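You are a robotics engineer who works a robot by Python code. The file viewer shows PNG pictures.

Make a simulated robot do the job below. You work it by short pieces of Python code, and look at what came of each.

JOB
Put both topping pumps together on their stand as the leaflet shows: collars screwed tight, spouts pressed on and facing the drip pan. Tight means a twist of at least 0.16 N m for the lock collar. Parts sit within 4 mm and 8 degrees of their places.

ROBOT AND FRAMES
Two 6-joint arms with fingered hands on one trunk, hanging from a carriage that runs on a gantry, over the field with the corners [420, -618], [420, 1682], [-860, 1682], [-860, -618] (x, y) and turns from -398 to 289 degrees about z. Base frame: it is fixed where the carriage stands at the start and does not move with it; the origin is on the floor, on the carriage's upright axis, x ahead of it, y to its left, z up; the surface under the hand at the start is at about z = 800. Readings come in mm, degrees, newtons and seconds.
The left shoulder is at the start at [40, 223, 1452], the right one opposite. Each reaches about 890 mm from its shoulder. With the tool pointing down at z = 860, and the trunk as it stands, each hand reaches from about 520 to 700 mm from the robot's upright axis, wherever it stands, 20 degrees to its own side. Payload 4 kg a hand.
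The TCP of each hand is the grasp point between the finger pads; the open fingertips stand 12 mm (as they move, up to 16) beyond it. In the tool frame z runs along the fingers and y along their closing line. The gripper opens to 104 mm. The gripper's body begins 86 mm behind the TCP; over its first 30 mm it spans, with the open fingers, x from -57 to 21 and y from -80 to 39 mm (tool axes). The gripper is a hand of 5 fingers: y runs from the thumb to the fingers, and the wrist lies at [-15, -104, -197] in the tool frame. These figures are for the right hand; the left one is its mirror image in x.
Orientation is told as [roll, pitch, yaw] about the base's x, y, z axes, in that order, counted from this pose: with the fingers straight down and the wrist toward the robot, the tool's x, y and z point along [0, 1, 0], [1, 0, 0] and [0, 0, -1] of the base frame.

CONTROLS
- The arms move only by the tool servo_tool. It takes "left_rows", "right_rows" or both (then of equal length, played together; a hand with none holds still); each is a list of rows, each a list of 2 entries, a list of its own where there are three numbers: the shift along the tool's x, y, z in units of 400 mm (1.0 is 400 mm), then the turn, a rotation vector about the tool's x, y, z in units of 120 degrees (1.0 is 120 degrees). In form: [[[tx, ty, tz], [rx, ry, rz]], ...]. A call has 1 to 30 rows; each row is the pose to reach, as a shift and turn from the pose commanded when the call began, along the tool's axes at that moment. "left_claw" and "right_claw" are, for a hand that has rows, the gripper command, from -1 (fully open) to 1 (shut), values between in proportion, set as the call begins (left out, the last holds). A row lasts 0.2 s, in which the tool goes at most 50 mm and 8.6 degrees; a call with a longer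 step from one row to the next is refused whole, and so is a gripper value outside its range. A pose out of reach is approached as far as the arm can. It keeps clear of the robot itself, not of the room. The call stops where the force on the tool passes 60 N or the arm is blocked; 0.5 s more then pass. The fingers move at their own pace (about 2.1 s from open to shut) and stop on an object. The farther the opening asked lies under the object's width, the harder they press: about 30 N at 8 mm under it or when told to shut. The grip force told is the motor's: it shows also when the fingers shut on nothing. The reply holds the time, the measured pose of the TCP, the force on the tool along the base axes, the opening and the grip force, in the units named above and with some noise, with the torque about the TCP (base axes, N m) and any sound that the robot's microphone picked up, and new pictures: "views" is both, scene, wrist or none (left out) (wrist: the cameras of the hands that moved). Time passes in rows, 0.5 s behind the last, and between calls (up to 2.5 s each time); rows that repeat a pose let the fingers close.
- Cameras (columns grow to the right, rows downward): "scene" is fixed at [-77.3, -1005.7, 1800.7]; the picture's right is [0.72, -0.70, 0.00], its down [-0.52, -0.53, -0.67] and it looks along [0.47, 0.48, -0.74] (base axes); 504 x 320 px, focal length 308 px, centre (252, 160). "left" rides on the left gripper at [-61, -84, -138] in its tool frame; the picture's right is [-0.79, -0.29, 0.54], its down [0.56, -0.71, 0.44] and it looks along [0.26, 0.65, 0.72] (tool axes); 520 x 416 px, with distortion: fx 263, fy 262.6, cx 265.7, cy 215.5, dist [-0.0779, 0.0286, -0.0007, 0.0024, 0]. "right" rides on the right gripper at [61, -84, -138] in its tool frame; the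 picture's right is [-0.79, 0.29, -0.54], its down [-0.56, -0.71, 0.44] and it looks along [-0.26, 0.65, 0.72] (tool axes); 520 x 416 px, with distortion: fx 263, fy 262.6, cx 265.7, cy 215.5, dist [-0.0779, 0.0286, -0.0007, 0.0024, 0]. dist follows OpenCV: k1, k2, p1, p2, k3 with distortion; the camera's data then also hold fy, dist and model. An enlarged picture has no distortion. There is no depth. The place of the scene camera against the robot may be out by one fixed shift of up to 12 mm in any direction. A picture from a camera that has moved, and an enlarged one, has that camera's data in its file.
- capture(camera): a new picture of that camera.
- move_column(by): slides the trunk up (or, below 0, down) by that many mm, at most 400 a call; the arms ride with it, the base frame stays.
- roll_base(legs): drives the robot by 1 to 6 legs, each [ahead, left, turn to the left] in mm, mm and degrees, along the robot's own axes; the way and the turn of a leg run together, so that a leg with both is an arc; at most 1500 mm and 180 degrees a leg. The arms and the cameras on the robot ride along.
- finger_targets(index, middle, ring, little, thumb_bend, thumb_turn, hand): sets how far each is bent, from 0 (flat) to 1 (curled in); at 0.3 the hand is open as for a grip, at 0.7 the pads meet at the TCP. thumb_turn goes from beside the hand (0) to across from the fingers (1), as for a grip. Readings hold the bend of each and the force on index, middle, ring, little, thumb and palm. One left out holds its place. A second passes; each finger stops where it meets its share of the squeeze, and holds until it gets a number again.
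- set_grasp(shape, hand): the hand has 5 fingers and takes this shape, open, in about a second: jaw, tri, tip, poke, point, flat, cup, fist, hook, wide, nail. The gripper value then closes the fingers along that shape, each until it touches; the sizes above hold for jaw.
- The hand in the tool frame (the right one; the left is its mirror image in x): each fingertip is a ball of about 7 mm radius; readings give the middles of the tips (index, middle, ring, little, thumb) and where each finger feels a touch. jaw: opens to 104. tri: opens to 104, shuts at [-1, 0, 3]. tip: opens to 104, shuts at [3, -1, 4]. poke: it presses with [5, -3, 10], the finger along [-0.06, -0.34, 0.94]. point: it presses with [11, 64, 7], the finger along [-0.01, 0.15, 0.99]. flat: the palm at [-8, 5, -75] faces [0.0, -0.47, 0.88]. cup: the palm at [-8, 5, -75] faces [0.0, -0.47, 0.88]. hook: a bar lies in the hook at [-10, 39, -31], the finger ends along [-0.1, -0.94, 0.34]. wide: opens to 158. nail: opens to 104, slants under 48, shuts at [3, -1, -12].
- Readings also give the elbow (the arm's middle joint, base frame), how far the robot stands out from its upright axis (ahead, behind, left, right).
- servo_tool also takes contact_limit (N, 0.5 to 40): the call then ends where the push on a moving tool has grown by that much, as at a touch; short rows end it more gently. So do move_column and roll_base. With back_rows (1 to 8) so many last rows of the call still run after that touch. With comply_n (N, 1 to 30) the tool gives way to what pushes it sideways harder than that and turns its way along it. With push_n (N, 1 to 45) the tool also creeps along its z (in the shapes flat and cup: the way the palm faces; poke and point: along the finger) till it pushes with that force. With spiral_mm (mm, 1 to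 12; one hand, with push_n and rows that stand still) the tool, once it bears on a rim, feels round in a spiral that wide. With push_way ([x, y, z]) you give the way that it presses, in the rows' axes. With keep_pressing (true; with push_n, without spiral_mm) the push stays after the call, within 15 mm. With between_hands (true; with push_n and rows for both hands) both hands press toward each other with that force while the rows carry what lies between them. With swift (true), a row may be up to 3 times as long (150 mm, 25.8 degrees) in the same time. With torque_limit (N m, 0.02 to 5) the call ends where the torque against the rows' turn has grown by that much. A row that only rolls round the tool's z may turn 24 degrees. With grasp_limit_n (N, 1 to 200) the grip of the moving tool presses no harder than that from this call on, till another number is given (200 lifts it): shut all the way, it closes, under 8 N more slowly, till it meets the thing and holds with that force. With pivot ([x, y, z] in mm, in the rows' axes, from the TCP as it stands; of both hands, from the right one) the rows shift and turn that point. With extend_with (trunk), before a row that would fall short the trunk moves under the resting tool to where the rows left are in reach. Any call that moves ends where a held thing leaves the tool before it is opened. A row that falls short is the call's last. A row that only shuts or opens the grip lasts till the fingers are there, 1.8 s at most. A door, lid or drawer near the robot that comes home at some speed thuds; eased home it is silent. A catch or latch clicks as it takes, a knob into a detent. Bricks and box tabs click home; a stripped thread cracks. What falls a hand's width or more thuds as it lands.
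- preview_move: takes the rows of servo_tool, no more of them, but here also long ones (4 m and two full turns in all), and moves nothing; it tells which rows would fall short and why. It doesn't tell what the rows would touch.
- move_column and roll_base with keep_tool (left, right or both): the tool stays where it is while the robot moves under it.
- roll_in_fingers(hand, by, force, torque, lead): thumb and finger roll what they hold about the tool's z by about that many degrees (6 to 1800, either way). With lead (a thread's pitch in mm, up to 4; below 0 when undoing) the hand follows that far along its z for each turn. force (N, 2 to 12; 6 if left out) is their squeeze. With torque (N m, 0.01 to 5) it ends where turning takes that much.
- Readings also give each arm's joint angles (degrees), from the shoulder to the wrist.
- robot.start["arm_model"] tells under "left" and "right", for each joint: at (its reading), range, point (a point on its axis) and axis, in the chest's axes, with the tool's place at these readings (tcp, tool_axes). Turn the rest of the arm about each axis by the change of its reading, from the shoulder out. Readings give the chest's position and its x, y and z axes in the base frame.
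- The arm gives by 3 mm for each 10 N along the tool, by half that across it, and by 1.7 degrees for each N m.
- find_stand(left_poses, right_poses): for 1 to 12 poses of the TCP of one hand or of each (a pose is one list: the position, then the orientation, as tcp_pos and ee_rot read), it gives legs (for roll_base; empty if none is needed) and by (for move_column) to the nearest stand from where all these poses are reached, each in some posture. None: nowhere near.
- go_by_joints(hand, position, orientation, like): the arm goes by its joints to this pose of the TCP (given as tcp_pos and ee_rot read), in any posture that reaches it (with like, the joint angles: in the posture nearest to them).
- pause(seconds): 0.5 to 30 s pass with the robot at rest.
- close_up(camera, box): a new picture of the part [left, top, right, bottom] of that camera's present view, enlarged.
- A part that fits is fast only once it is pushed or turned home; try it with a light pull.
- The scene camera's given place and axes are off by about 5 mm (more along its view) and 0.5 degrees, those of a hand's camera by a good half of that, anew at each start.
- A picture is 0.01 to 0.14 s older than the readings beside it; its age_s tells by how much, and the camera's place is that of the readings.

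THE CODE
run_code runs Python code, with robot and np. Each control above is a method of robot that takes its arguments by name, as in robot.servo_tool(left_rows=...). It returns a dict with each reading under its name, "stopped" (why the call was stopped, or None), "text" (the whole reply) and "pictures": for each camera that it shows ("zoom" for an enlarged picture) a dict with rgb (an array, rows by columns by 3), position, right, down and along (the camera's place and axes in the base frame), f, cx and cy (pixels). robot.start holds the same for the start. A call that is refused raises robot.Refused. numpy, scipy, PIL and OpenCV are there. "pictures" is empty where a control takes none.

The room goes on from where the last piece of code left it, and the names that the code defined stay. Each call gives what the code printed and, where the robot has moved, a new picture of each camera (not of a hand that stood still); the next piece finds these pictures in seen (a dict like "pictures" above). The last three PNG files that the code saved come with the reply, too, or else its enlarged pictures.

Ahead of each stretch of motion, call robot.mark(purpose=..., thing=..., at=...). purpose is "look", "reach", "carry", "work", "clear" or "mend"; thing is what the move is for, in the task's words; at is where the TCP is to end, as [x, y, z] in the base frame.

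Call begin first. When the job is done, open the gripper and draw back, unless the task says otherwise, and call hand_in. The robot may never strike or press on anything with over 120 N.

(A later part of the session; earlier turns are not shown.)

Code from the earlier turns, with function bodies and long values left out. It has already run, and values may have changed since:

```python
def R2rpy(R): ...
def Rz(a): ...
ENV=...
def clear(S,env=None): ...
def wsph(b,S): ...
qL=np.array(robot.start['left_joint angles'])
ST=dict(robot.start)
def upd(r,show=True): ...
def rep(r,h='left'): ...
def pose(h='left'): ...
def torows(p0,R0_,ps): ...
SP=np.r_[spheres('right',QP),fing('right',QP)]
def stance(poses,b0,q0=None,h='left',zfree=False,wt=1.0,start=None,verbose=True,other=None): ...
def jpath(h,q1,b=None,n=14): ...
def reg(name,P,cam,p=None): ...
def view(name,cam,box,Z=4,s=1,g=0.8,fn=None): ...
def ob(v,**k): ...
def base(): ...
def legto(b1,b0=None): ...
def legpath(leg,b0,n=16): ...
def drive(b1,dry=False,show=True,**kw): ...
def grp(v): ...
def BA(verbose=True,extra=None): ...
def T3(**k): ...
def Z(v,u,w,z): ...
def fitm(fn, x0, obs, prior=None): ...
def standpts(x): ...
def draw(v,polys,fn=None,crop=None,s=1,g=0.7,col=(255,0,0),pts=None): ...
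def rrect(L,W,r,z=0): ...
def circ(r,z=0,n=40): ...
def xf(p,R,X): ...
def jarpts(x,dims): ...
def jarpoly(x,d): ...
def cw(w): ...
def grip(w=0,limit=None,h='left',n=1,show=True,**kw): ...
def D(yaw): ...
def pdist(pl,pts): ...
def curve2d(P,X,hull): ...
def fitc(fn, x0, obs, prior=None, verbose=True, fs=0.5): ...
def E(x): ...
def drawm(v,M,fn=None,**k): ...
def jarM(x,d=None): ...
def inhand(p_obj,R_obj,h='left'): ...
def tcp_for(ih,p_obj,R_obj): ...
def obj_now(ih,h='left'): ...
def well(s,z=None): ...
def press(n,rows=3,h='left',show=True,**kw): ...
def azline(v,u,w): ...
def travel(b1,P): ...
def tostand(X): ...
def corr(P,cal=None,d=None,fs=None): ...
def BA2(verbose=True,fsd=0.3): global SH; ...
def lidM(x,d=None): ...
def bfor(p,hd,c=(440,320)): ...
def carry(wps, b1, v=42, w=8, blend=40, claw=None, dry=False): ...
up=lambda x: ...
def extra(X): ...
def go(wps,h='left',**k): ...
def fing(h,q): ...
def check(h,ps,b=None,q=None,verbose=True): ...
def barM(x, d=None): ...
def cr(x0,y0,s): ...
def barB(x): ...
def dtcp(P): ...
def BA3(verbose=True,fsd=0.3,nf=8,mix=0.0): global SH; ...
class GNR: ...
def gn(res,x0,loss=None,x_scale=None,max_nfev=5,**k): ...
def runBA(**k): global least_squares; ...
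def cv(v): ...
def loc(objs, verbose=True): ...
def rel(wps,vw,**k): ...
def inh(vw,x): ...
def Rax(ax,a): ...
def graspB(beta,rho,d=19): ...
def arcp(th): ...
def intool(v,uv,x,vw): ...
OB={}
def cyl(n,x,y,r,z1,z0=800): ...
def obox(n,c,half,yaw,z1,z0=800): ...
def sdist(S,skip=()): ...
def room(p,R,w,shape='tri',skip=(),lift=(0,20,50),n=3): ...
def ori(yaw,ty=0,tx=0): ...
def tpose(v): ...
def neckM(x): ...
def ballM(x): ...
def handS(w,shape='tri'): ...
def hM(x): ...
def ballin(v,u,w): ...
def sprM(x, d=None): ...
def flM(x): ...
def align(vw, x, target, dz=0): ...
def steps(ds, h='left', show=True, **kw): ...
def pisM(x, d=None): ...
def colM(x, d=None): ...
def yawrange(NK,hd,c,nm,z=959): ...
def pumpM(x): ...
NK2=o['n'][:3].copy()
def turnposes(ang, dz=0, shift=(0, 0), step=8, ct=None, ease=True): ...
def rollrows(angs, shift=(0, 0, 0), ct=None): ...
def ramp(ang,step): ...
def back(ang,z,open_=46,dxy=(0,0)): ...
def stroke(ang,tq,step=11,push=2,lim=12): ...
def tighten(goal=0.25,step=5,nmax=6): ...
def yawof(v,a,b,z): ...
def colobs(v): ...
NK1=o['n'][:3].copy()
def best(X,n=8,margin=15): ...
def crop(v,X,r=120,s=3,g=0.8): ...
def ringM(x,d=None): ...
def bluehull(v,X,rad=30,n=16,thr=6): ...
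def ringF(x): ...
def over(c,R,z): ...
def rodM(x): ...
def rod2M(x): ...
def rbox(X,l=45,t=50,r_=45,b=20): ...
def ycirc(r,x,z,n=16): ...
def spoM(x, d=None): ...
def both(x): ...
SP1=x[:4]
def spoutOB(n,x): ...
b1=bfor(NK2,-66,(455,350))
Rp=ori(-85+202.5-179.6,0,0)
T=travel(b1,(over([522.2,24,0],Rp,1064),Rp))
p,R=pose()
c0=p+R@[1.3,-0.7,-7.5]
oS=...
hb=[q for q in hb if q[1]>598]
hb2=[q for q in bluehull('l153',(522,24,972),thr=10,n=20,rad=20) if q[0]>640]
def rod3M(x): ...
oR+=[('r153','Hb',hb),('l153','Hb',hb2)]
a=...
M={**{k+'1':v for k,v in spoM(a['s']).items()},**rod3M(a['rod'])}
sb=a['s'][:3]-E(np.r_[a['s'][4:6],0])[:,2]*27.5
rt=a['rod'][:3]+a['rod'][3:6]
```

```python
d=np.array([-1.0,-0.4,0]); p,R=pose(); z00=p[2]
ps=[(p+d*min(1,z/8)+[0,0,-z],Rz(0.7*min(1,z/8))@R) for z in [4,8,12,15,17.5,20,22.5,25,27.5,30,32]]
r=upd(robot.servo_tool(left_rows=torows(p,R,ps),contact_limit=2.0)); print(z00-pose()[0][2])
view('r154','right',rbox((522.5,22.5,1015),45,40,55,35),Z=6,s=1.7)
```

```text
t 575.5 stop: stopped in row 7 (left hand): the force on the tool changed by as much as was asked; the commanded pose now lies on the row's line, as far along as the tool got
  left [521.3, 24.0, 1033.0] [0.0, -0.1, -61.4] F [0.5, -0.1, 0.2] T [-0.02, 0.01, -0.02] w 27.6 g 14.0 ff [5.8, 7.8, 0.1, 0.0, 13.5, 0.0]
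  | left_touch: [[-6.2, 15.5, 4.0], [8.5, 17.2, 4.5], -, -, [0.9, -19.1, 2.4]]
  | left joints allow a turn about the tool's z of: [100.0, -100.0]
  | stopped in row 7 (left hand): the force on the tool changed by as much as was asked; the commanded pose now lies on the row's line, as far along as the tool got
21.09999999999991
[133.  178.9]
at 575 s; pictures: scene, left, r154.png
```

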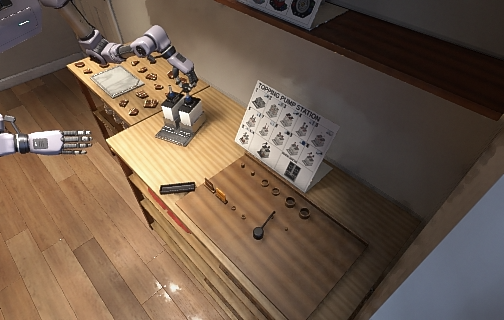

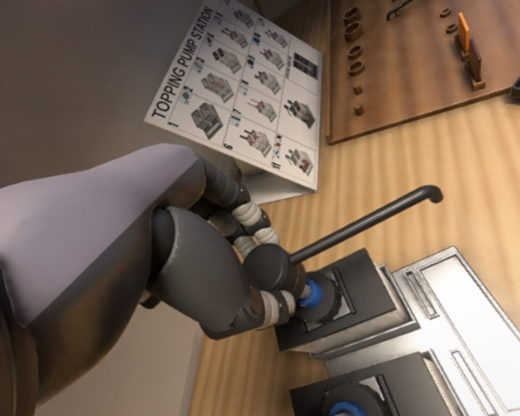

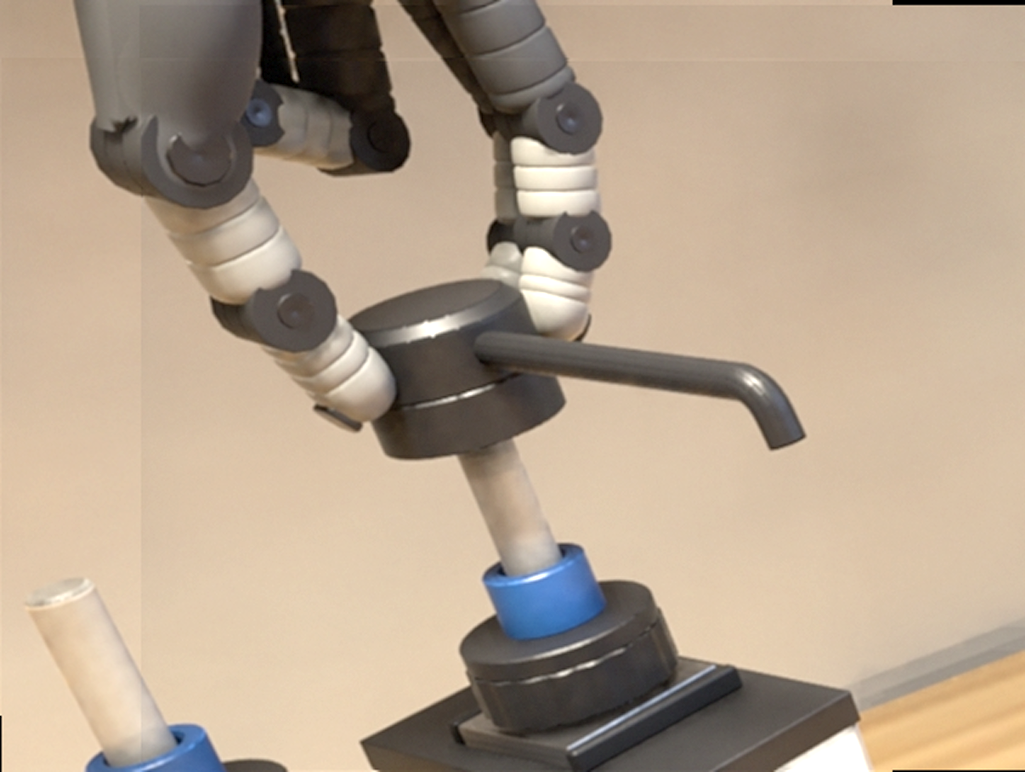

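```python
robot.mark(purpose='work',thing='first spout',at=[522,24,1010])
z0=pose()[0][2]
r=steps([[0,0,0],[0,0,-1.5],[0,0,-4],[0,0,-6.5],[0,0,-9],[0,0,-10]],contact_limit=20,left_claw=1.0,grasp_limit_n=25); print(z0-pose()[0][2]); print(r['text'])
view('r155','right',rbox((522.5,22.5,1015),45,40,55,35),Z=6,s=1.7)
```

```text
t 577.1 stop: None
  left [520.6, 22.3, 1029.8] [0.0, -0.7, -61.4] F [-1.7, 1.0, 9.5] T [0.05, 0.0, 0.02] w 25.0 g 24.9 ff [11.6, 14.1, 0.0, 0.0, 27.0, 0.0]
  | left_touch: [[-5.9, 15.9, 4.0], [9.0, 17.2, 3.9], -, -, [2.4, -18.5, 2.9]]
  | left joints allow a turn about the tool's z of: [110.0, -100.0]
3.2000000000000455
time: 577.1
left_tcp_pos: [520.6, 22.3, 1029.8]
left_ee_rot: [0.0, -0.7, -61.4]
left_contact_force: [-1.7, 1.0, 9.5]
left_wrist_torque: [0.05, 0.0, 0.02]
left_gripper_width: 25.0
left_gripper_force: 24.9
left_shape: tri
left_bend: [0.6, 0.59, 1.0, 1.0, 0.58, 1.0]
left_finger forces: [11.6, 14.1, 0.0, 0.0, 27.0, 0.0]
left_fingertips: [[-7.1, 19.2, 3.2], [9.9, 21.8, 3.7], [27.5, -3.6, -66.2], [43.0, -6.8, -70.2], [0.7, -22.0, 3.1]]
left_touch: [[-5.9, 15.9, 4.0], [9.0, 17.2, 3.9], -, -, [2.4, -18.5, 2.9]]
left_joint angles: [-2.4, 17.6, 0.0, 116.7, 10.8, -76.3, 12.7]
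left_elbow: [335.8, 381.9, 1122.8]
right_tcp_pos: [37.8, 5.1, 1058.3]
right_ee_rot: [48.3, -14.8, -55.0]
right_contact_force: [0.3, -0.9, -0.9]
right_wrist_torque: [0.03, -0.02, 0.01]
right_gripper_width: 103.9
right_gripper_force: 0.0
right_shape: jaw
right_bend: [0.3, 0.3, 0.3, 0.3, 0.3, 0.98]
right_finger forces: [0.1, 0.1, 0.0, 0.0, 0.1, 0.0]
right_fingertips: [[11.8, 57.7, 2.6], [-10.1, 58.6, 5.1], [-31.3, 59.3, 0.2], [-54.8, 54.8, -18.2], [-1.2, -59.2, 2.1]]
right_joint angles: [-35.7, 9.2, 0.0, 138.7, 60.3, -54.8, -5.5]
right_elbow: [-295.1, 318.8, 1159.7]
left joints allow a turn about the tool's z of: [110.0, -100.0]
trunk travel left (down, up): [-705.0, 95.0]
robot x, y, heading: [14.7, 306.0, -66.0]
stands out: [522.0, 199.0, 413.0, 338.0]
chest position: [15.3, 305.4, 1451.2]
chest axes: [[0.4, -0.9165, 0.0003], [0.9165, 0.4, 0.0003], [-0.0004, 0.0001, 1.0]]
[133.  178.9]
at 577 s; pictures: scene, left, r155.png
```

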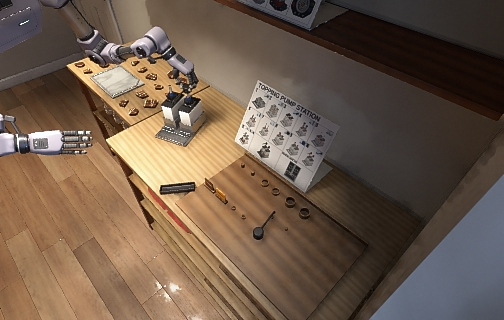

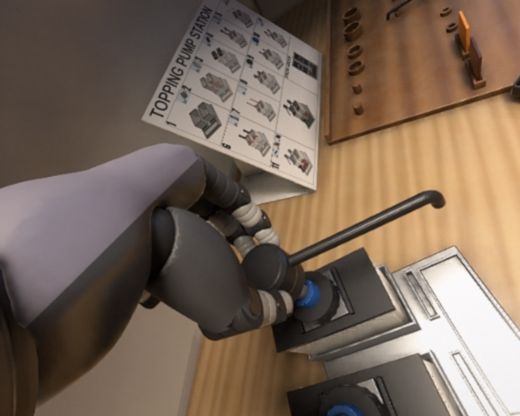

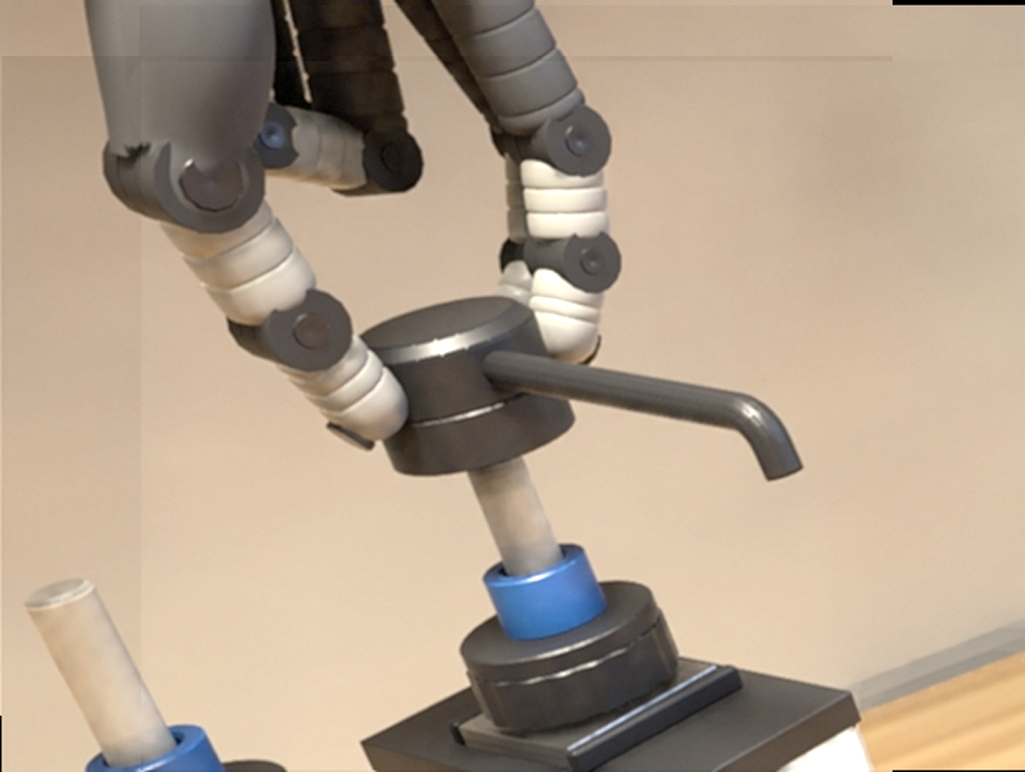

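```python
def snd(r): return [l for l in r['text'].split('\n') if any(k in l for k in ['heard','sound','click','crack','thud'])]
r=steps([[0,0,-2],[0,0,-4],[0,0,-6],[0,0,-8],[0,0,-8],[0,0,-8]],contact_limit=15); print(z0-pose()[0][2],snd(r))
view('r156','right',rbox((522.5,22.5,1015),45,40,55,35),Z=6,s=1.7)
```

```text
t 578.4 stop: None
  left [523.1, 22.2, 1023.7] [0.0, -0.5, -61.5] F [-2.2, 2.3, 15.8] T [0.04, 0.01, 0.0] w 26.4 g 25.3 ff [11.9, 13.2, 0.0, 0.0, 27.6, 0.0]
  | left_touch: [[-6.5, 16.2, 4.2], [8.9, 17.2, 2.8], -, -, [1.0, -18.4, 3.1]]
  | left joints allow a turn about the tool's z of: [110.0, -110.0]
  | heard: snap
9.299999999999955 ['heard: snap']
[133.1 179. ]
at 578 s; pictures: scene, left, r156.png
```

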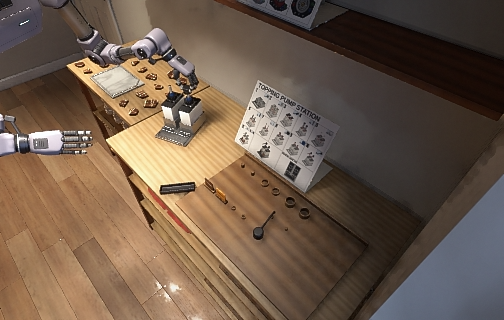

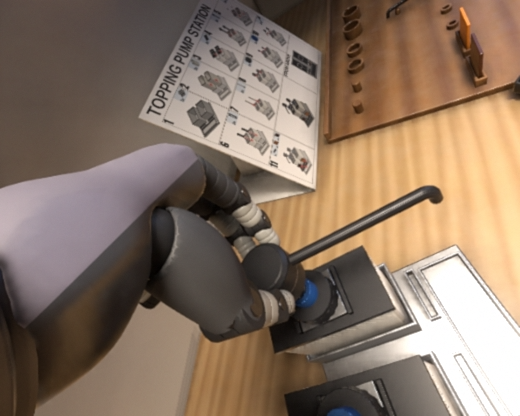

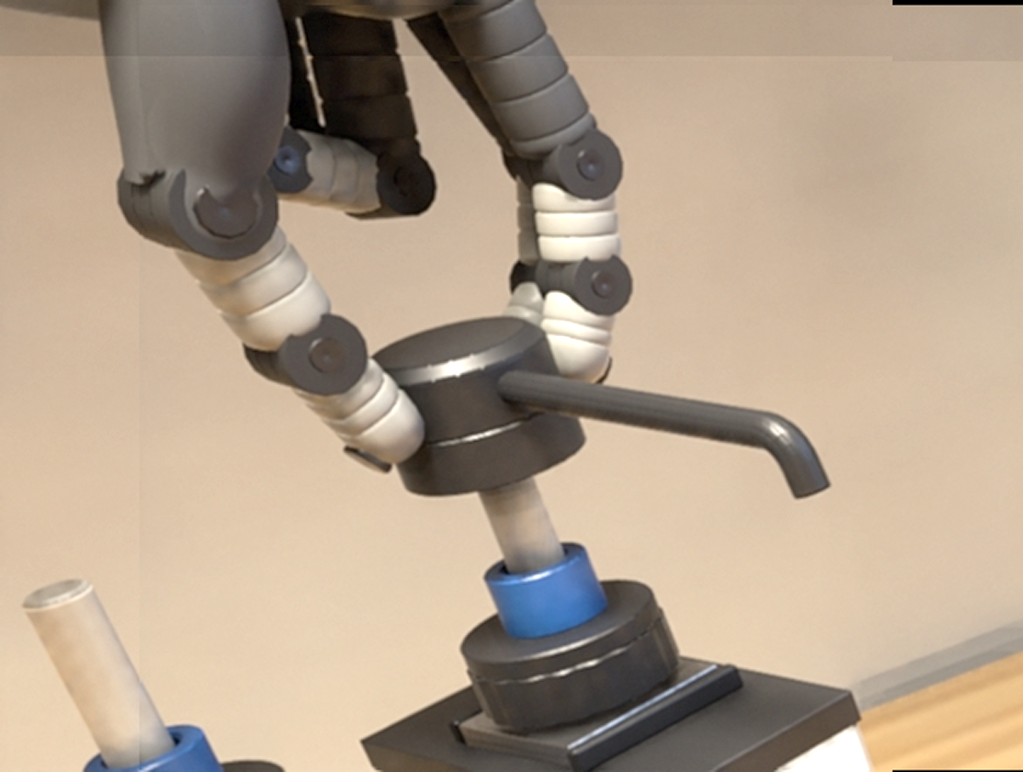

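```python
r=steps([[0,0,2.5],[0,0,5.5],[0,0,8],[0,0,9]],grasp_limit_n=14,left_claw=1.0); print(z0-pose()[0][2],snd(r))
view('l157','left',[205,200,400,340],Z=6,s=1.0)
view('r157','right',rbox((522.5,22.5,1015),45,40,55,35),Z=6,s=1.7)
```

```text
t 579.7 stop: None
  left [521.9, 22.9, 1025.8] [-0.2, -0.3, -61.3] F [-0.3, -0.3, -0.7] T [-0.02, 0.0, 0.01] w 27.1 g 14.3 ff [7.1, 8.3, 0.0, 0.0, 14.9, 0.0]
  | left_touch: [[-6.5, 15.8, 4.2], [9.2, 17.1, 4.1], -, -, [1.2, -18.2, 2.2]]
  | left joints allow a turn about the tool's z of: [110.0, -100.0]
7.2000000000000455 []
[133.6 177.7]
at 580 s; pictures: scene, l157.png, r157.png
```

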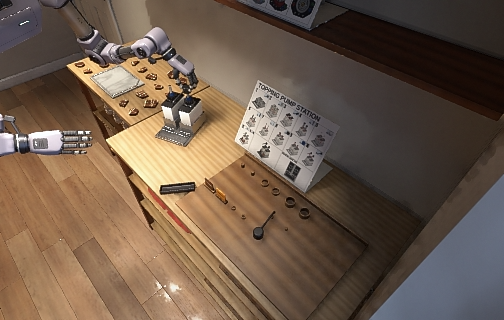

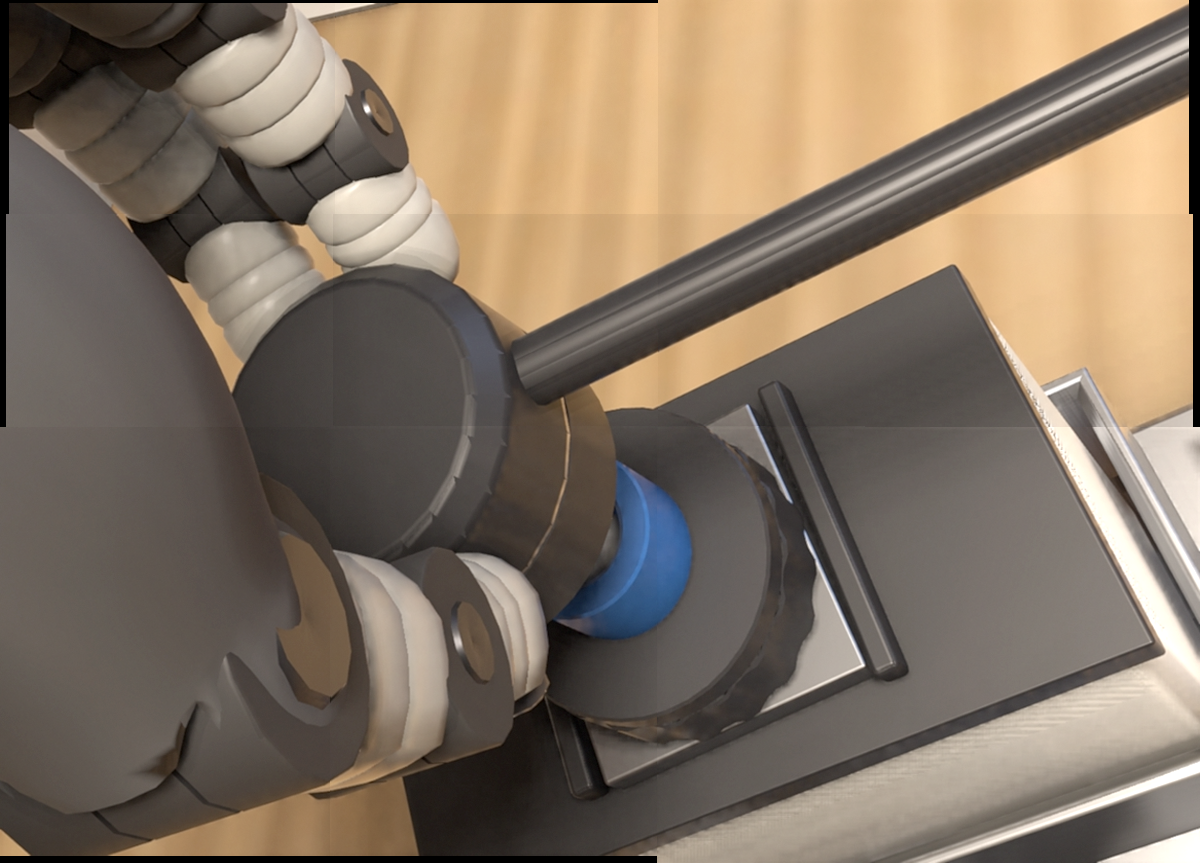

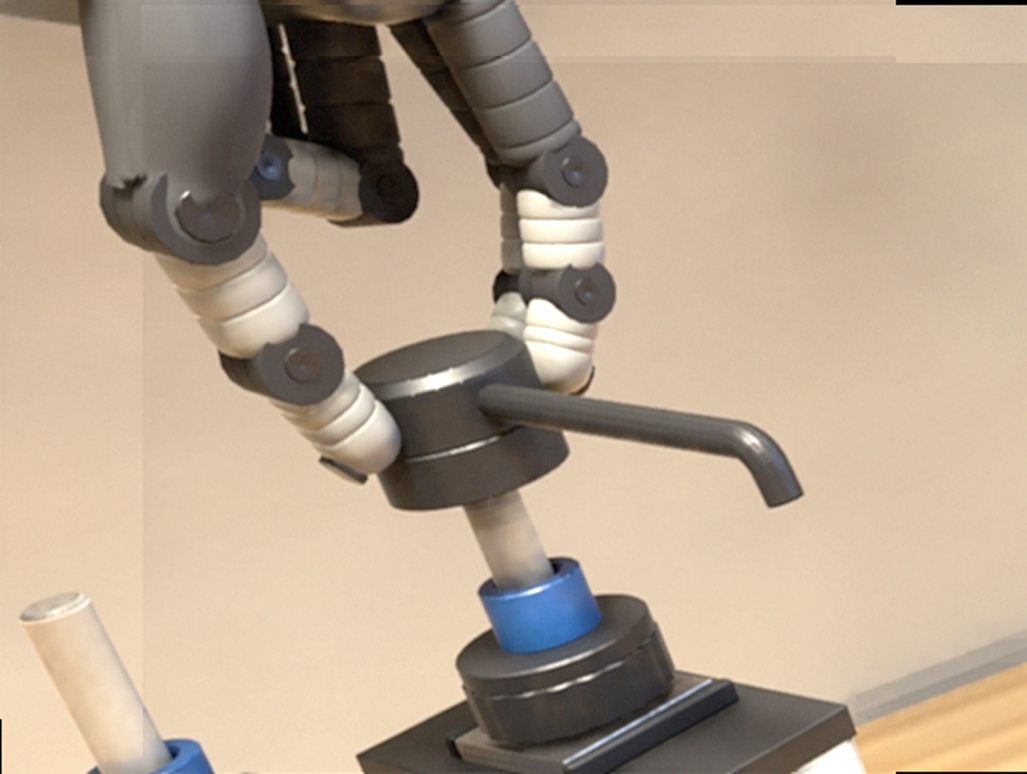

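```python
oS=[('l157','H',[(392,265),(435,272),(470,297),(520,333),(598,400),(615,455),(611,515),(586,580),(556,615),(330,281),(280,321),(238,383)]),('l157','top',[(380,279),(420,292),(455,332),(466,392),(457,457),(429,517),(395,552)]),('l157','Ht',[(560,318),(850,176),(1140,36),(590,384),(880,248),(1170,104)]),
('r157','H',[(490,331),(520,340),(560,426),(569,453),(540,476),(475,500),(420,511),(392,505),(378,478),(355,370),(398,350),(440,337)]),('r157','Ht',[(510,385),(620,403),(720,419),(510,422),(620,441),(715,458)]),('r157','Ptip',[(785,500)])]
oR=[('l157','ctop',[(640,407),(700,423),(748,470),(770,550),(750,635),(695,700),(630,719),(580,712)]),('r157','ctop',[(456,664),(478,637),(620,595),(645,603)])]
a=loc({'s':dict(fn=spoM,x=[522.5,24.5,1031.5,202.5,0,0],obs=oS),'rod':dict(fn=rod2M,x=[522.2,24,965.6,0,0,49.8],obs=oR,sd=[5,5,0.7,1.5,1.5,0.6])})
print(yawof('l157',(749,406),(862,664),947.5), yawof('l157',(953,266),(1157,643),940), yawof('l157',(1085,369),(1198,583),864.7))
SPR=a['s']
```

```text
big res s r157 Ht [-0.4 -0.1  0.2 -0.5 -0.7 -1.1]
   big res s r157 Ptip [0.1 1.2]
s [523.6, 25.81, 1031.69, 202.19, -0.27, 0.06] sd [0.77, 0.66, 0.57, 0.17, 0.52, 0.24]
rod [522.11, 24.79, 965.39, 0.0, 0.0, 49.8] sd [0.79, 0.66, 0.56, 1.5, 1.5, 0.6]
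(24.5, array([503.7,  16.7, 947.5]), 39.3) (23.4, array([472.4,   3. , 940. ]), 57.5) (21.4, array([472.9, -13.1, 864.7]), 40.9)
at 580 s; pictures: none, as the robot has not moved
```

```python
spoutOB('R',SPR[:4])
ENV['spR']=([503,5,1003],[543,45,1033]); ENV['tubeR']=([416,-21,1006],[505,20,1027])
Rp=ori(66.2,0,0)
P2=[(over(NK1,Rp,1075),Rp),(over(NK1,Rp,1018),Rp)]
for hd in [-25,-15,-5,5]:
    for c_ in [(455,350),(500,330),(480,400),(520,280)]:
        b2=bfor(NK1,hd,c_); print(hd,c_,b2[:2],clear(wsph(b2,SP)),end=' '); check('left',[(over(NK1,ori(y,0,0),1075),ori(y,0,0)) for y in np.linspace(hd,66.2,6)]+P2,b2,q=qL)
print(room(over(NK1,Rp,1020),Rp,52,skip=('rodL',)))
print(robot.start['arm_model']['left'])
```

```text
-25 (455, 350) [-70.7 -18.2] (228.0, 'table', 20) check left n 8 ikerr 0.2 margin 5 dq 33 j2min -4 clear (47.0, 'rodL', 18) q [  13.2   -4.1    0.    92.1  -42.3 -102.8   81.5]
-25 (500, 330) [-103.    18.9] (228.0, 'table', 20) check left n 8 ikerr 0.2 margin 7 dq 25 j2min -7 clear (47.0, 'rodL', 18) q [  20.4   -6.4    0.    81.6  -43.9 -100.9   84.4]
-25 (480, 400) [-114.5  -53. ] (228.0, 'table', 20) check left n 8 ikerr 0.2 margin 6 dq 26 j2min 3 clear (47.0, 'rodL', 18) q [  17.2    3.4    0.    86.5  -34.5 -101.5   82.4]
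-25 (520, 280) [-100.    72.7] (228.0, 'table', 20) check left n 8 ikerr 0.2 margin 9 dq 23 j2min -14 clear (47.0, 'rodL', 18) q [  23.7  -12.4    0.    75.2  -49.  -100.    87.9]
-15 (455, 350) [ -40.5 -113.6] (227.0, 'table', 21) check left n 8 ikerr 0.1 margin 10 dq 33 j2min -4 clear (47.0, 'rodL', 18) q [ 10.4  -3.9   0.   96.  -40.9 -97.7  72.8]
-15 (500, 330) [-78.8 -82.7] (228.0, 'table', 20) check left n 8 ikerr 0.1 margin 12 dq 25 j2min -7 clear (47.0, 'rodL', 18) q [ 17.5  -6.3   0.   86.  -43.  -95.8  75.2]
-15 (480, 400) [ -77.6 -155.5] (228.0, 'table', 20) check left n 8 ikerr 0.1 margin 10 dq 26 j2min 4 clear (47.0, 'rodL', 18) q [ 14.3   4.1   0.   90.8 -32.7 -96.8  74. ]
-15 (520, 280) [-85.1 -29.2] (228.0, 'table', 20) check left n 8 ikerr 0.1 margin 9 dq 23 j2min -14 clear (47.0, 'rodL', 18) q [ 20.7 -12.6   0.   79.8 -48.9 -94.7  78.3]
-5 (455, 350) [   5.8 -202.3] (227.0, 'table', 21) check left n 8 ikerr 0.1 margin 14 dq 33 j2min -4 clear (47.0, 'rodL', 18) q [  7.8  -3.2   0.   99.9 -38.  -92.9  64.2]
-5 (500, 330) [ -37.2 -178.5] (227.0, 'table', 21) check left n 8 ikerr 0.1 margin 16 dq 25 j2min -6 clear (47.0, 'rodL', 18) q [ 14.8  -5.9   0.   90.2 -40.6 -91.1  66.1]
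-5 (480, 400) [ -23.4 -250. ] (227.0, 'table', 21) check left n 8 ikerr 0.1 margin 14 dq 26 j2min 5 clear (47.0, 'rodL', 18) q [ 11.6   5.2   0.   94.7 -29.5 -92.4  65.8]
-5 (520, 280) [ -52.8 -126.9] (227.0, 'table', 21) check left n 8 ikerr 0.1 margin 9 dq 23 j2min -14 clear (47.0, 'rodL', 18) q [ 18.  -12.6   0.   84.3 -47.3 -89.7  68.7]
5 (455, 350) [  66.8 -281.6] (214.0, 'leaf2', 20) check left n 8 ikerr 0.0 margin 17 dq 33 j2min -2 clear (47.0, 'rodL', 18) q [  5.3  -2.    0.  103.5 -33.8 -88.8  55.7]
5 (500, 330) [  20.3 -265.6] (227.0, 'table', 21) check left n 8 ikerr 0.1 margin 18 dq 25 j2min -5 clear (47.0, 'rodL', 18) q [ 12.4  -5.    0.   94.2 -36.8 -86.9  56.9]
5 (480, 400) [  46.3 -333.6] (227.0, 'table', 21) check left n 8 ikerr 0.1 margin 18 dq 26 j2min 7 clear (47.0, 'rodL', 18) q [  9.    6.9   0.   98.4 -25.  -88.3  57.7]
5 (520, 280) [  -4.  -217.6] (227.0, 'table', 21) check left n 8 ikerr 0.1 margin 10 dq 23 j2min -13 clear (47.0, 'rodL', 18) q [ 15.5 -12.1   0.   88.5 -44.1 -85.1  58.9]
[(36.8, 'spR'), (45.2, 'tubeR'), (54.4, 'rodR')]
{'at': [24.22, 24.58, 0.0, 90.73, 24.52, -77.88, 0.31], 'range': [[-66.0, 170.0], [-23.0, 147.0], [0.0, 0.0], [2.0, 144.0], [-164.0, 164.0], [-115.0, 115.0], [-172.0, 172.0]], 'point': [[40.0, 152.4, 0.0], [40.0, 223.0, 0.0], [78.5, 265.9, -85.6], [196.0, 366.1, -273.0], [297.3, 378.2, -256.3], [488.1, 439.7, -167.7], [521.2, 439.7, -211.7]], 'axis': [[0.0, -1.0, 0.0], [0.912, 0.0, 0.4102], [0.0, 0.0, 0.0], [0.1707, -0.9094, -0.3794], [-0.9072, 0.0053, -0.4207], [-0.0043, -1.0, -0.0032], [-0.6018, 0.0001, 0.7986]], 'slides': [False, False, False, False, False, False, False], 'tcp': [592.5, 424.7, -365.0], 'tool_axes': [[0.0, 1.0, -0.0001], [1.0, 0.0, 0.0], [0.0, -0.0001, -1.0]]}
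at 580 s; pictures: none, as the robot has not moved
```

```python
robot.mark(purpose='clear',thing='first spout',at=[522,23,1064])
grip(48,n=2)
p,R=pose(); GC=np.array([1.2,-0.7,0])
b1=bfor(SP1,-78,(455,350)); Rg=ori(-125,0,0)
T=travel(b1,(over(SP1[:3],ori(-100,0,0),1066),ori(-100,0,0))); print(b1,T[0],R2rpy(T[1]))
robot.mark(purpose='reach',thing='second spout',at=[326,-618,833])
sv={k:ENV.pop(k) for k in ['rodR','spR','tubeR']}
go([(p+[0,0,20],R),(p+[0,0,34],R),T],v=30,w=7,blend=6,show=False,claw=cw(48))
ENV.update(sv); rep(ST)
view('r158','right',rbox((500,15,1010),55,40,55,35),Z=6,s=1.5)
drive(b1,show=False); rep(ST); print(base())
r=go([(over(SP1[:3],Rg,880),Rg)],v=42)
view('l159','left',[205,220,380,416],Z=6,s=0.85)
view('r159','right',rbox(SP1[:3],55,50,45,25),Z=6,s=1.5)
```

```text
t 581.3 stop: None
  left [522.0, 22.9, 1026.0] [-0.1, -0.3, -61.3] F [-0.3, 0.3, -0.4] T [0.01, -0.01, 0.03] w 47.0 g 0.1 ff [0.0, 0.1, 0.1, 0.1, 0.0, 0.0]
  | left joints allow a turn about the tool's z of: [110.0, -100.0]
[-110.7 -245.7  -78.  1453. ] [ 516.7   27.8 1066. ] [  0.    0.  -88.4]
   err [-0.4  0.9  0.6] ang 0.42
t 583.2 stop: None
  left [516.3, 28.7, 1066.6] [0.1, 0.3, -88.7] F [0.1, -1.6, 0.2] T [-0.01, 0.04, -0.02] w 47.0 g 0.0 ff [0.1, 0.1, 0.0, 0.0, 0.1, 0.0]
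  | left joints allow a turn about the tool's z of: [70.0, -120.0]
[139.9 180.9]
leg [ 487.2 -288.6  -11.6] {'left': (21.0, 'spR', 27), 'right': (258.0, 'table', 25)} ymin -246 tcp max x 516 end [ 324.8 -617.4 1066.6]
t 586.6 stop: None
  left [306.2, -623.1, 1067.0] [0.1, 0.4, -101.1] F [0.4, -0.7, 0.1] T [-0.01, 0.0, -0.03] w 47.0 g 0.1 ff [0.0, 0.1, 0.1, 0.0, 0.0, 0.0]
[-122.2 -242.6  -78.9 1451.9]
t 588.7 stop: None
  left [324.5, -619.1, 879.4] [-0.1, -0.1, -125.0] F [0.4, 0.2, -0.5] T [0.01, 0.0, -0.01] w 47.0 g 0.0 ff [0.0, 0.1, 0.0, 0.1, 0.1, 0.0]
  | left joints allow a turn about the tool's z of: [100.0, -220.0]
   err [-0.4 -1.3 -0.6] ang 0.14
[153.2 245.7]
at 589 s; pictures: scene, right, left, r158.png, l159.png, r159.png
```

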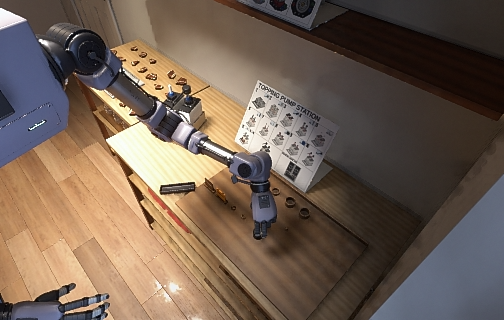

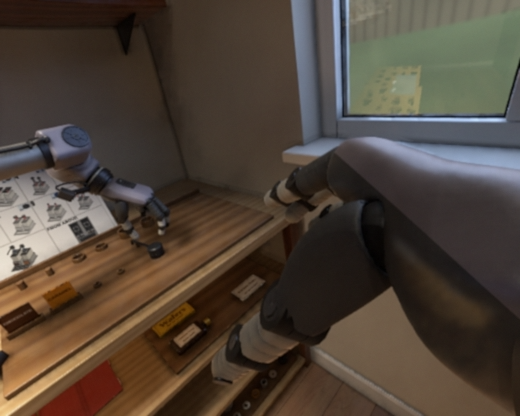

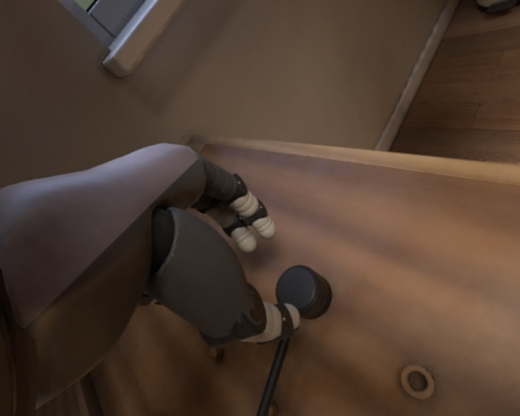

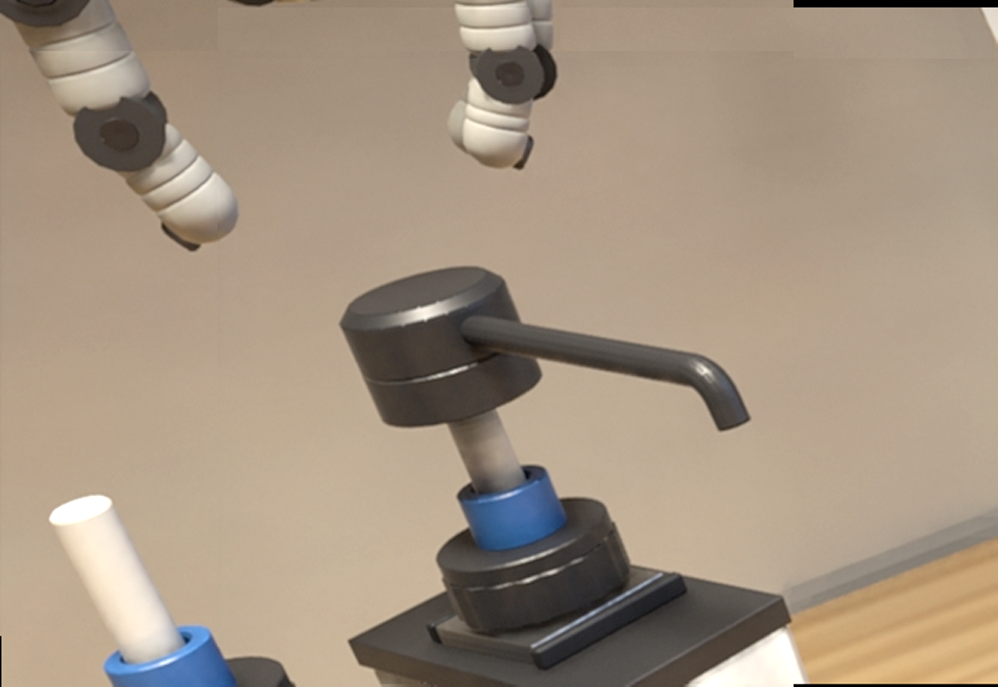

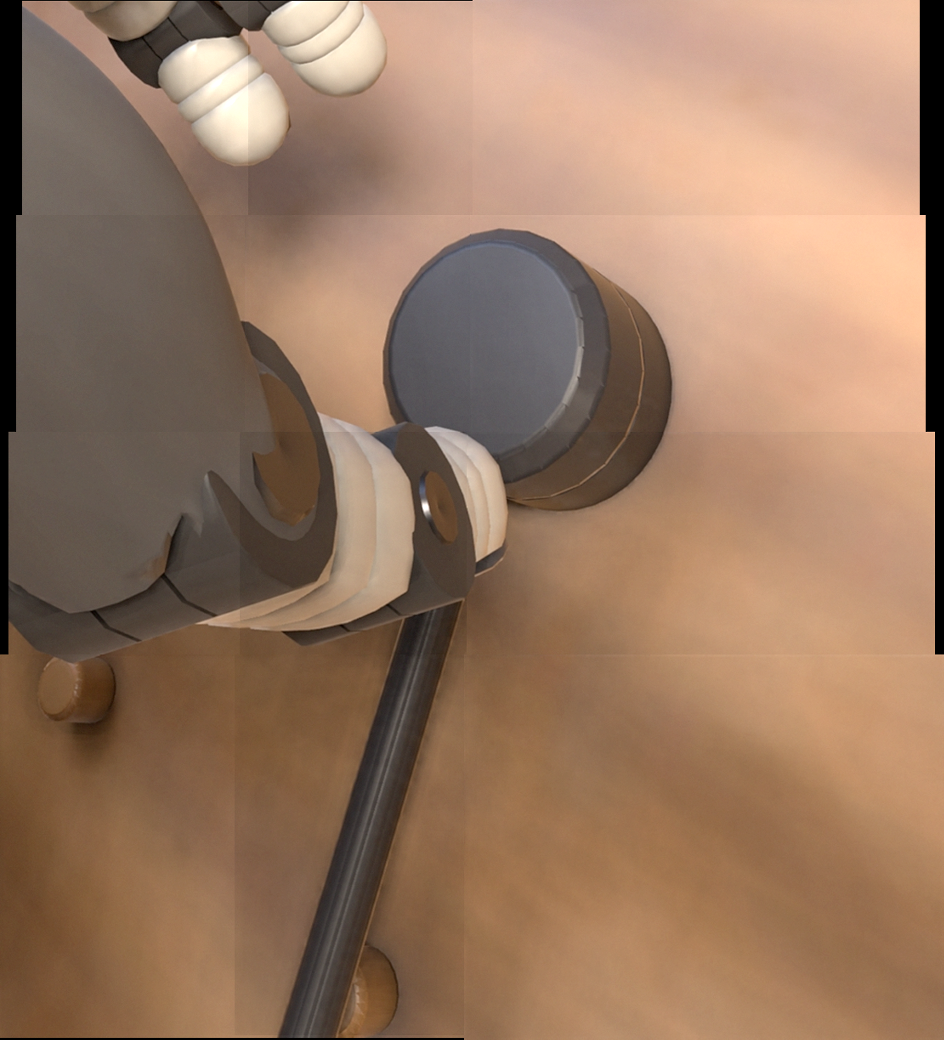

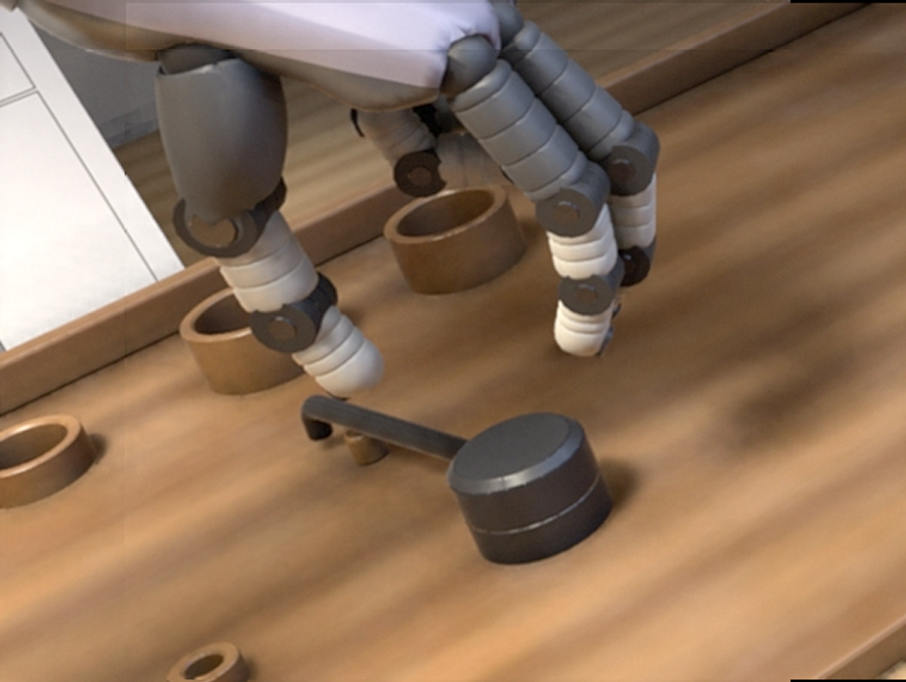

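```python
oS=[('l159','H',[(500,229),(545,235),(590,266),(640,305),(665,345),(671,390),(658,445),(618,495),(565,511),(520,503),(395,420),(384,375),(392,315),(420,270),(455,242)]),('l159','top',[(490,241),(545,254),(577,300),(582,355),(565,410),(525,447),(495,455),(400,400),(389,355),(410,290),(445,255)]),('l159','Ht',[(403,622),(345,820),(283,1025),(461,605),(403,810),(350,1000)]),
('r159','H',[(540,412),(575,419),(595,462),(612,502),(585,535),(515,564),(485,556),(465,516),(447,478),(470,442),(505,420)]),('r159','Ht',[(335,399),(400,419),(465,439),(340,425),(400,443),(450,460)]),('r159','Ptip',[(320,434)])]
a=loc({'s':dict(fn=spoM,x=SP1,obs=oS,sd=[3,3,1,3])}); c=a['s']; print(tpose('l159')[0],pose()[0])
spoutOB('1',c); Rg=ori(-124,0,0)
for w in [47,28]: print(room(over(c[:3],Rg,c[2]-8),Rg,w,skip=('sp1',)))
```

```text
s [326.85, -617.44, 841.07, 11.43] sd [0.71, 0.73, 0.66, 0.15]
[ 324.3 -619.4  878.8] [ 324.5 -619.1  879.4]
[(10.5, 'tube1'), (47.0, 'seat2'), (97.3, 'seat1')]
[(4.1, 'tube1'), (53.3, 'seat2'), (104.6, 'seat1')]
at 589 s; pictures: none, as the robot has not moved
```

```python
r=rel([(over(c[:3],Rg,c[2]-8),Rg)],'l159',v=16,show=False,contact_limit=3)
r=grip(0,limit=14,n=4)
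view('l160','left',[205,220,380,416],Z=6,s=0.85)
view('r160','right',rbox(SP1[:3],55,50,45,25),Z=6,s=1.5)
```

```text
err [-0.5  2.  -0.3] ang 0.28
t 592.8 stop: None
  left [325.4, -614.8, 833.3] [0.2, -0.2, -123.9] F [-0.4, 0.3, 0.8] T [-0.01, 0.04, 0.02] w 29.5 g 13.9 ff [6.1, 7.6, 0.0, 0.0, 13.3, 0.1]
  | left_touch: [[-4.3, 17.6, 4.0], [8.8, 18.6, 3.7], -, -, [-0.8, -18.2, 3.1]]
  | left joints allow a turn about the tool's z of: [60.0, -190.0]
[153.3 245.7]
at 593 s; pictures: scene, left, l160.png, r160.png
```

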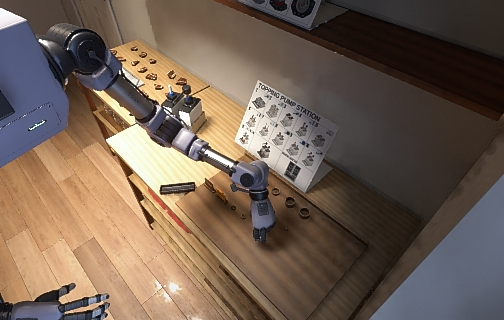

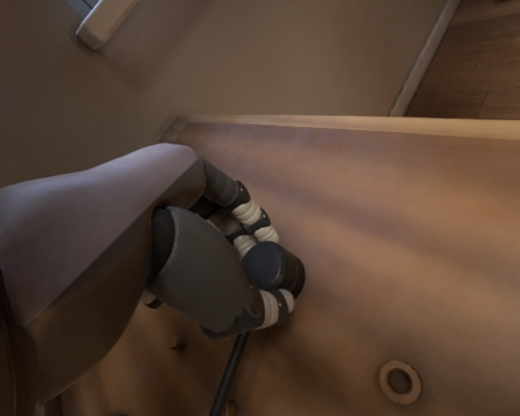

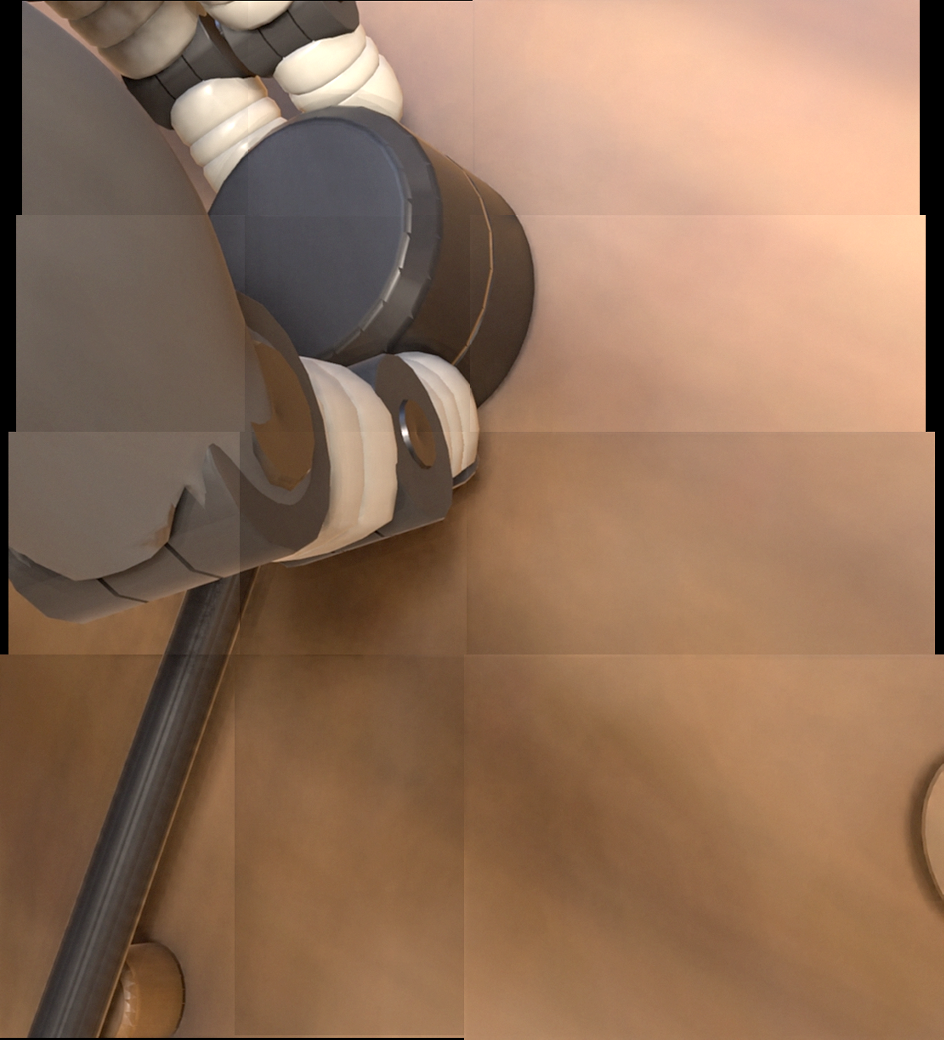

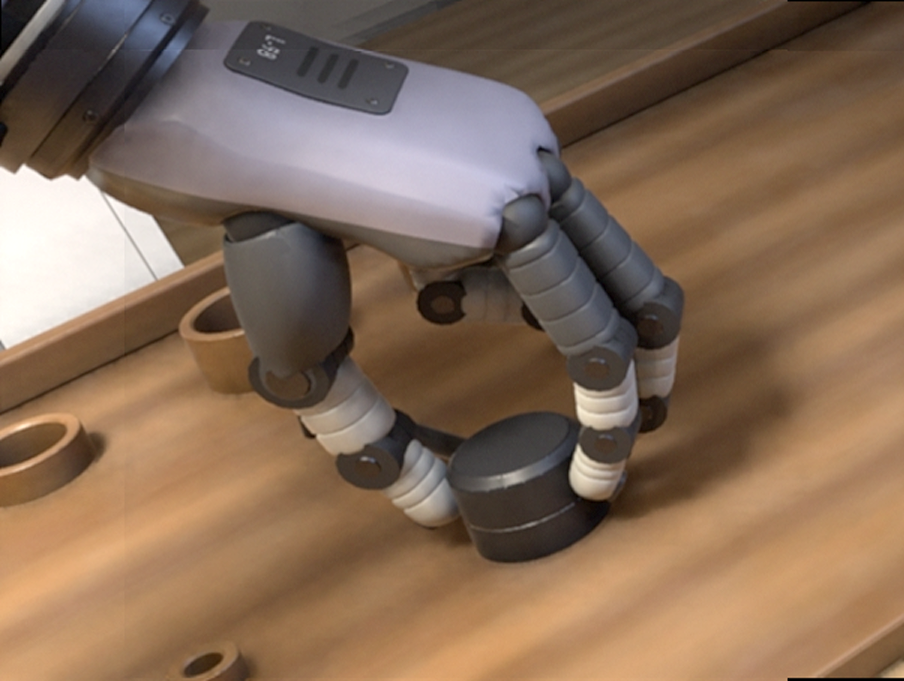

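```python
robot.mark(purpose='carry',thing='second spout',at=[489,106,1024])
del OB['sp1'],OB['tube1']
p,R=pose(); GC=np.array([1.2,-0.3,0])
b2=bfor(NK1,-10,(490,350)); Rp=ori(-123.9+202.6-11.4,0,0)
T=travel(b2,(over([489,106.6,0],Rp,1076),Rp)); print(b2,T[0],R2rpy(T[1]))
yT=R2rpy(T[1])[2]
wps=[(p+[0,0,32],R),((p+T[0])/2+[0,0,0],ori((-123.9+yT)/2,0,0)),T]
go(wps,dry=True)
go(wps,v=30,w=8,blend=20,acc=9,show=True)
drive(b2,dry=True)
view('l161','left',[205,220,380,416],Z=6,s=0.85)
```

```text
[ -53.7 -152.9  -10.  1453. ] [ 315.6 -656.9 1076. ] [ 0.   0.  -1.6]
check left n 21 ikerr 0.1 margin 13 dq 10 j2min -4 clear (81.0, 'table', 18) q [  18.4   -3.7    0.    96.8  -40.7 -102.4   64.5]
every row is in reach
left fingertips at the last pose, as now bent (base frame): [[337.0, -667.0, 1072.0], [339.0, -650.0, 1072.0], [310.0, -633.0, 1140.0], [308.0, -617.0, 1144.0], [292.0, -659.0, 1073.0]]
t 597.3 stop: None
  left [316.5, -659.2, 1076.6] [0.3, 0.1, -1.9] F [-0.3, 0.6, -1.1] T [-0.02, 0.03, 0.0] w 29.5 g 14.1 ff [6.2, 7.6, 0.0, 0.0, 13.1, 0.1]
  | left_touch: [[-4.9, 17.6, 4.2], [7.9, 18.9, 3.7], -, -, [0.0, -18.5, 2.5]]
  | left joints allow a turn about the tool's z of: [170.0, -20.0]
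   err [ 0.9 -2.3  0.6] ang 0.45
leg [-14.9 119.3  68.9] {'left': (30.0, 'spR', 19), 'right': (228.0, 'table', 31)} ymin -243 tcp max x 541 end [ 492.7  106.4 1076.6]
at 597 s; pictures: scene, left, l161.png
```

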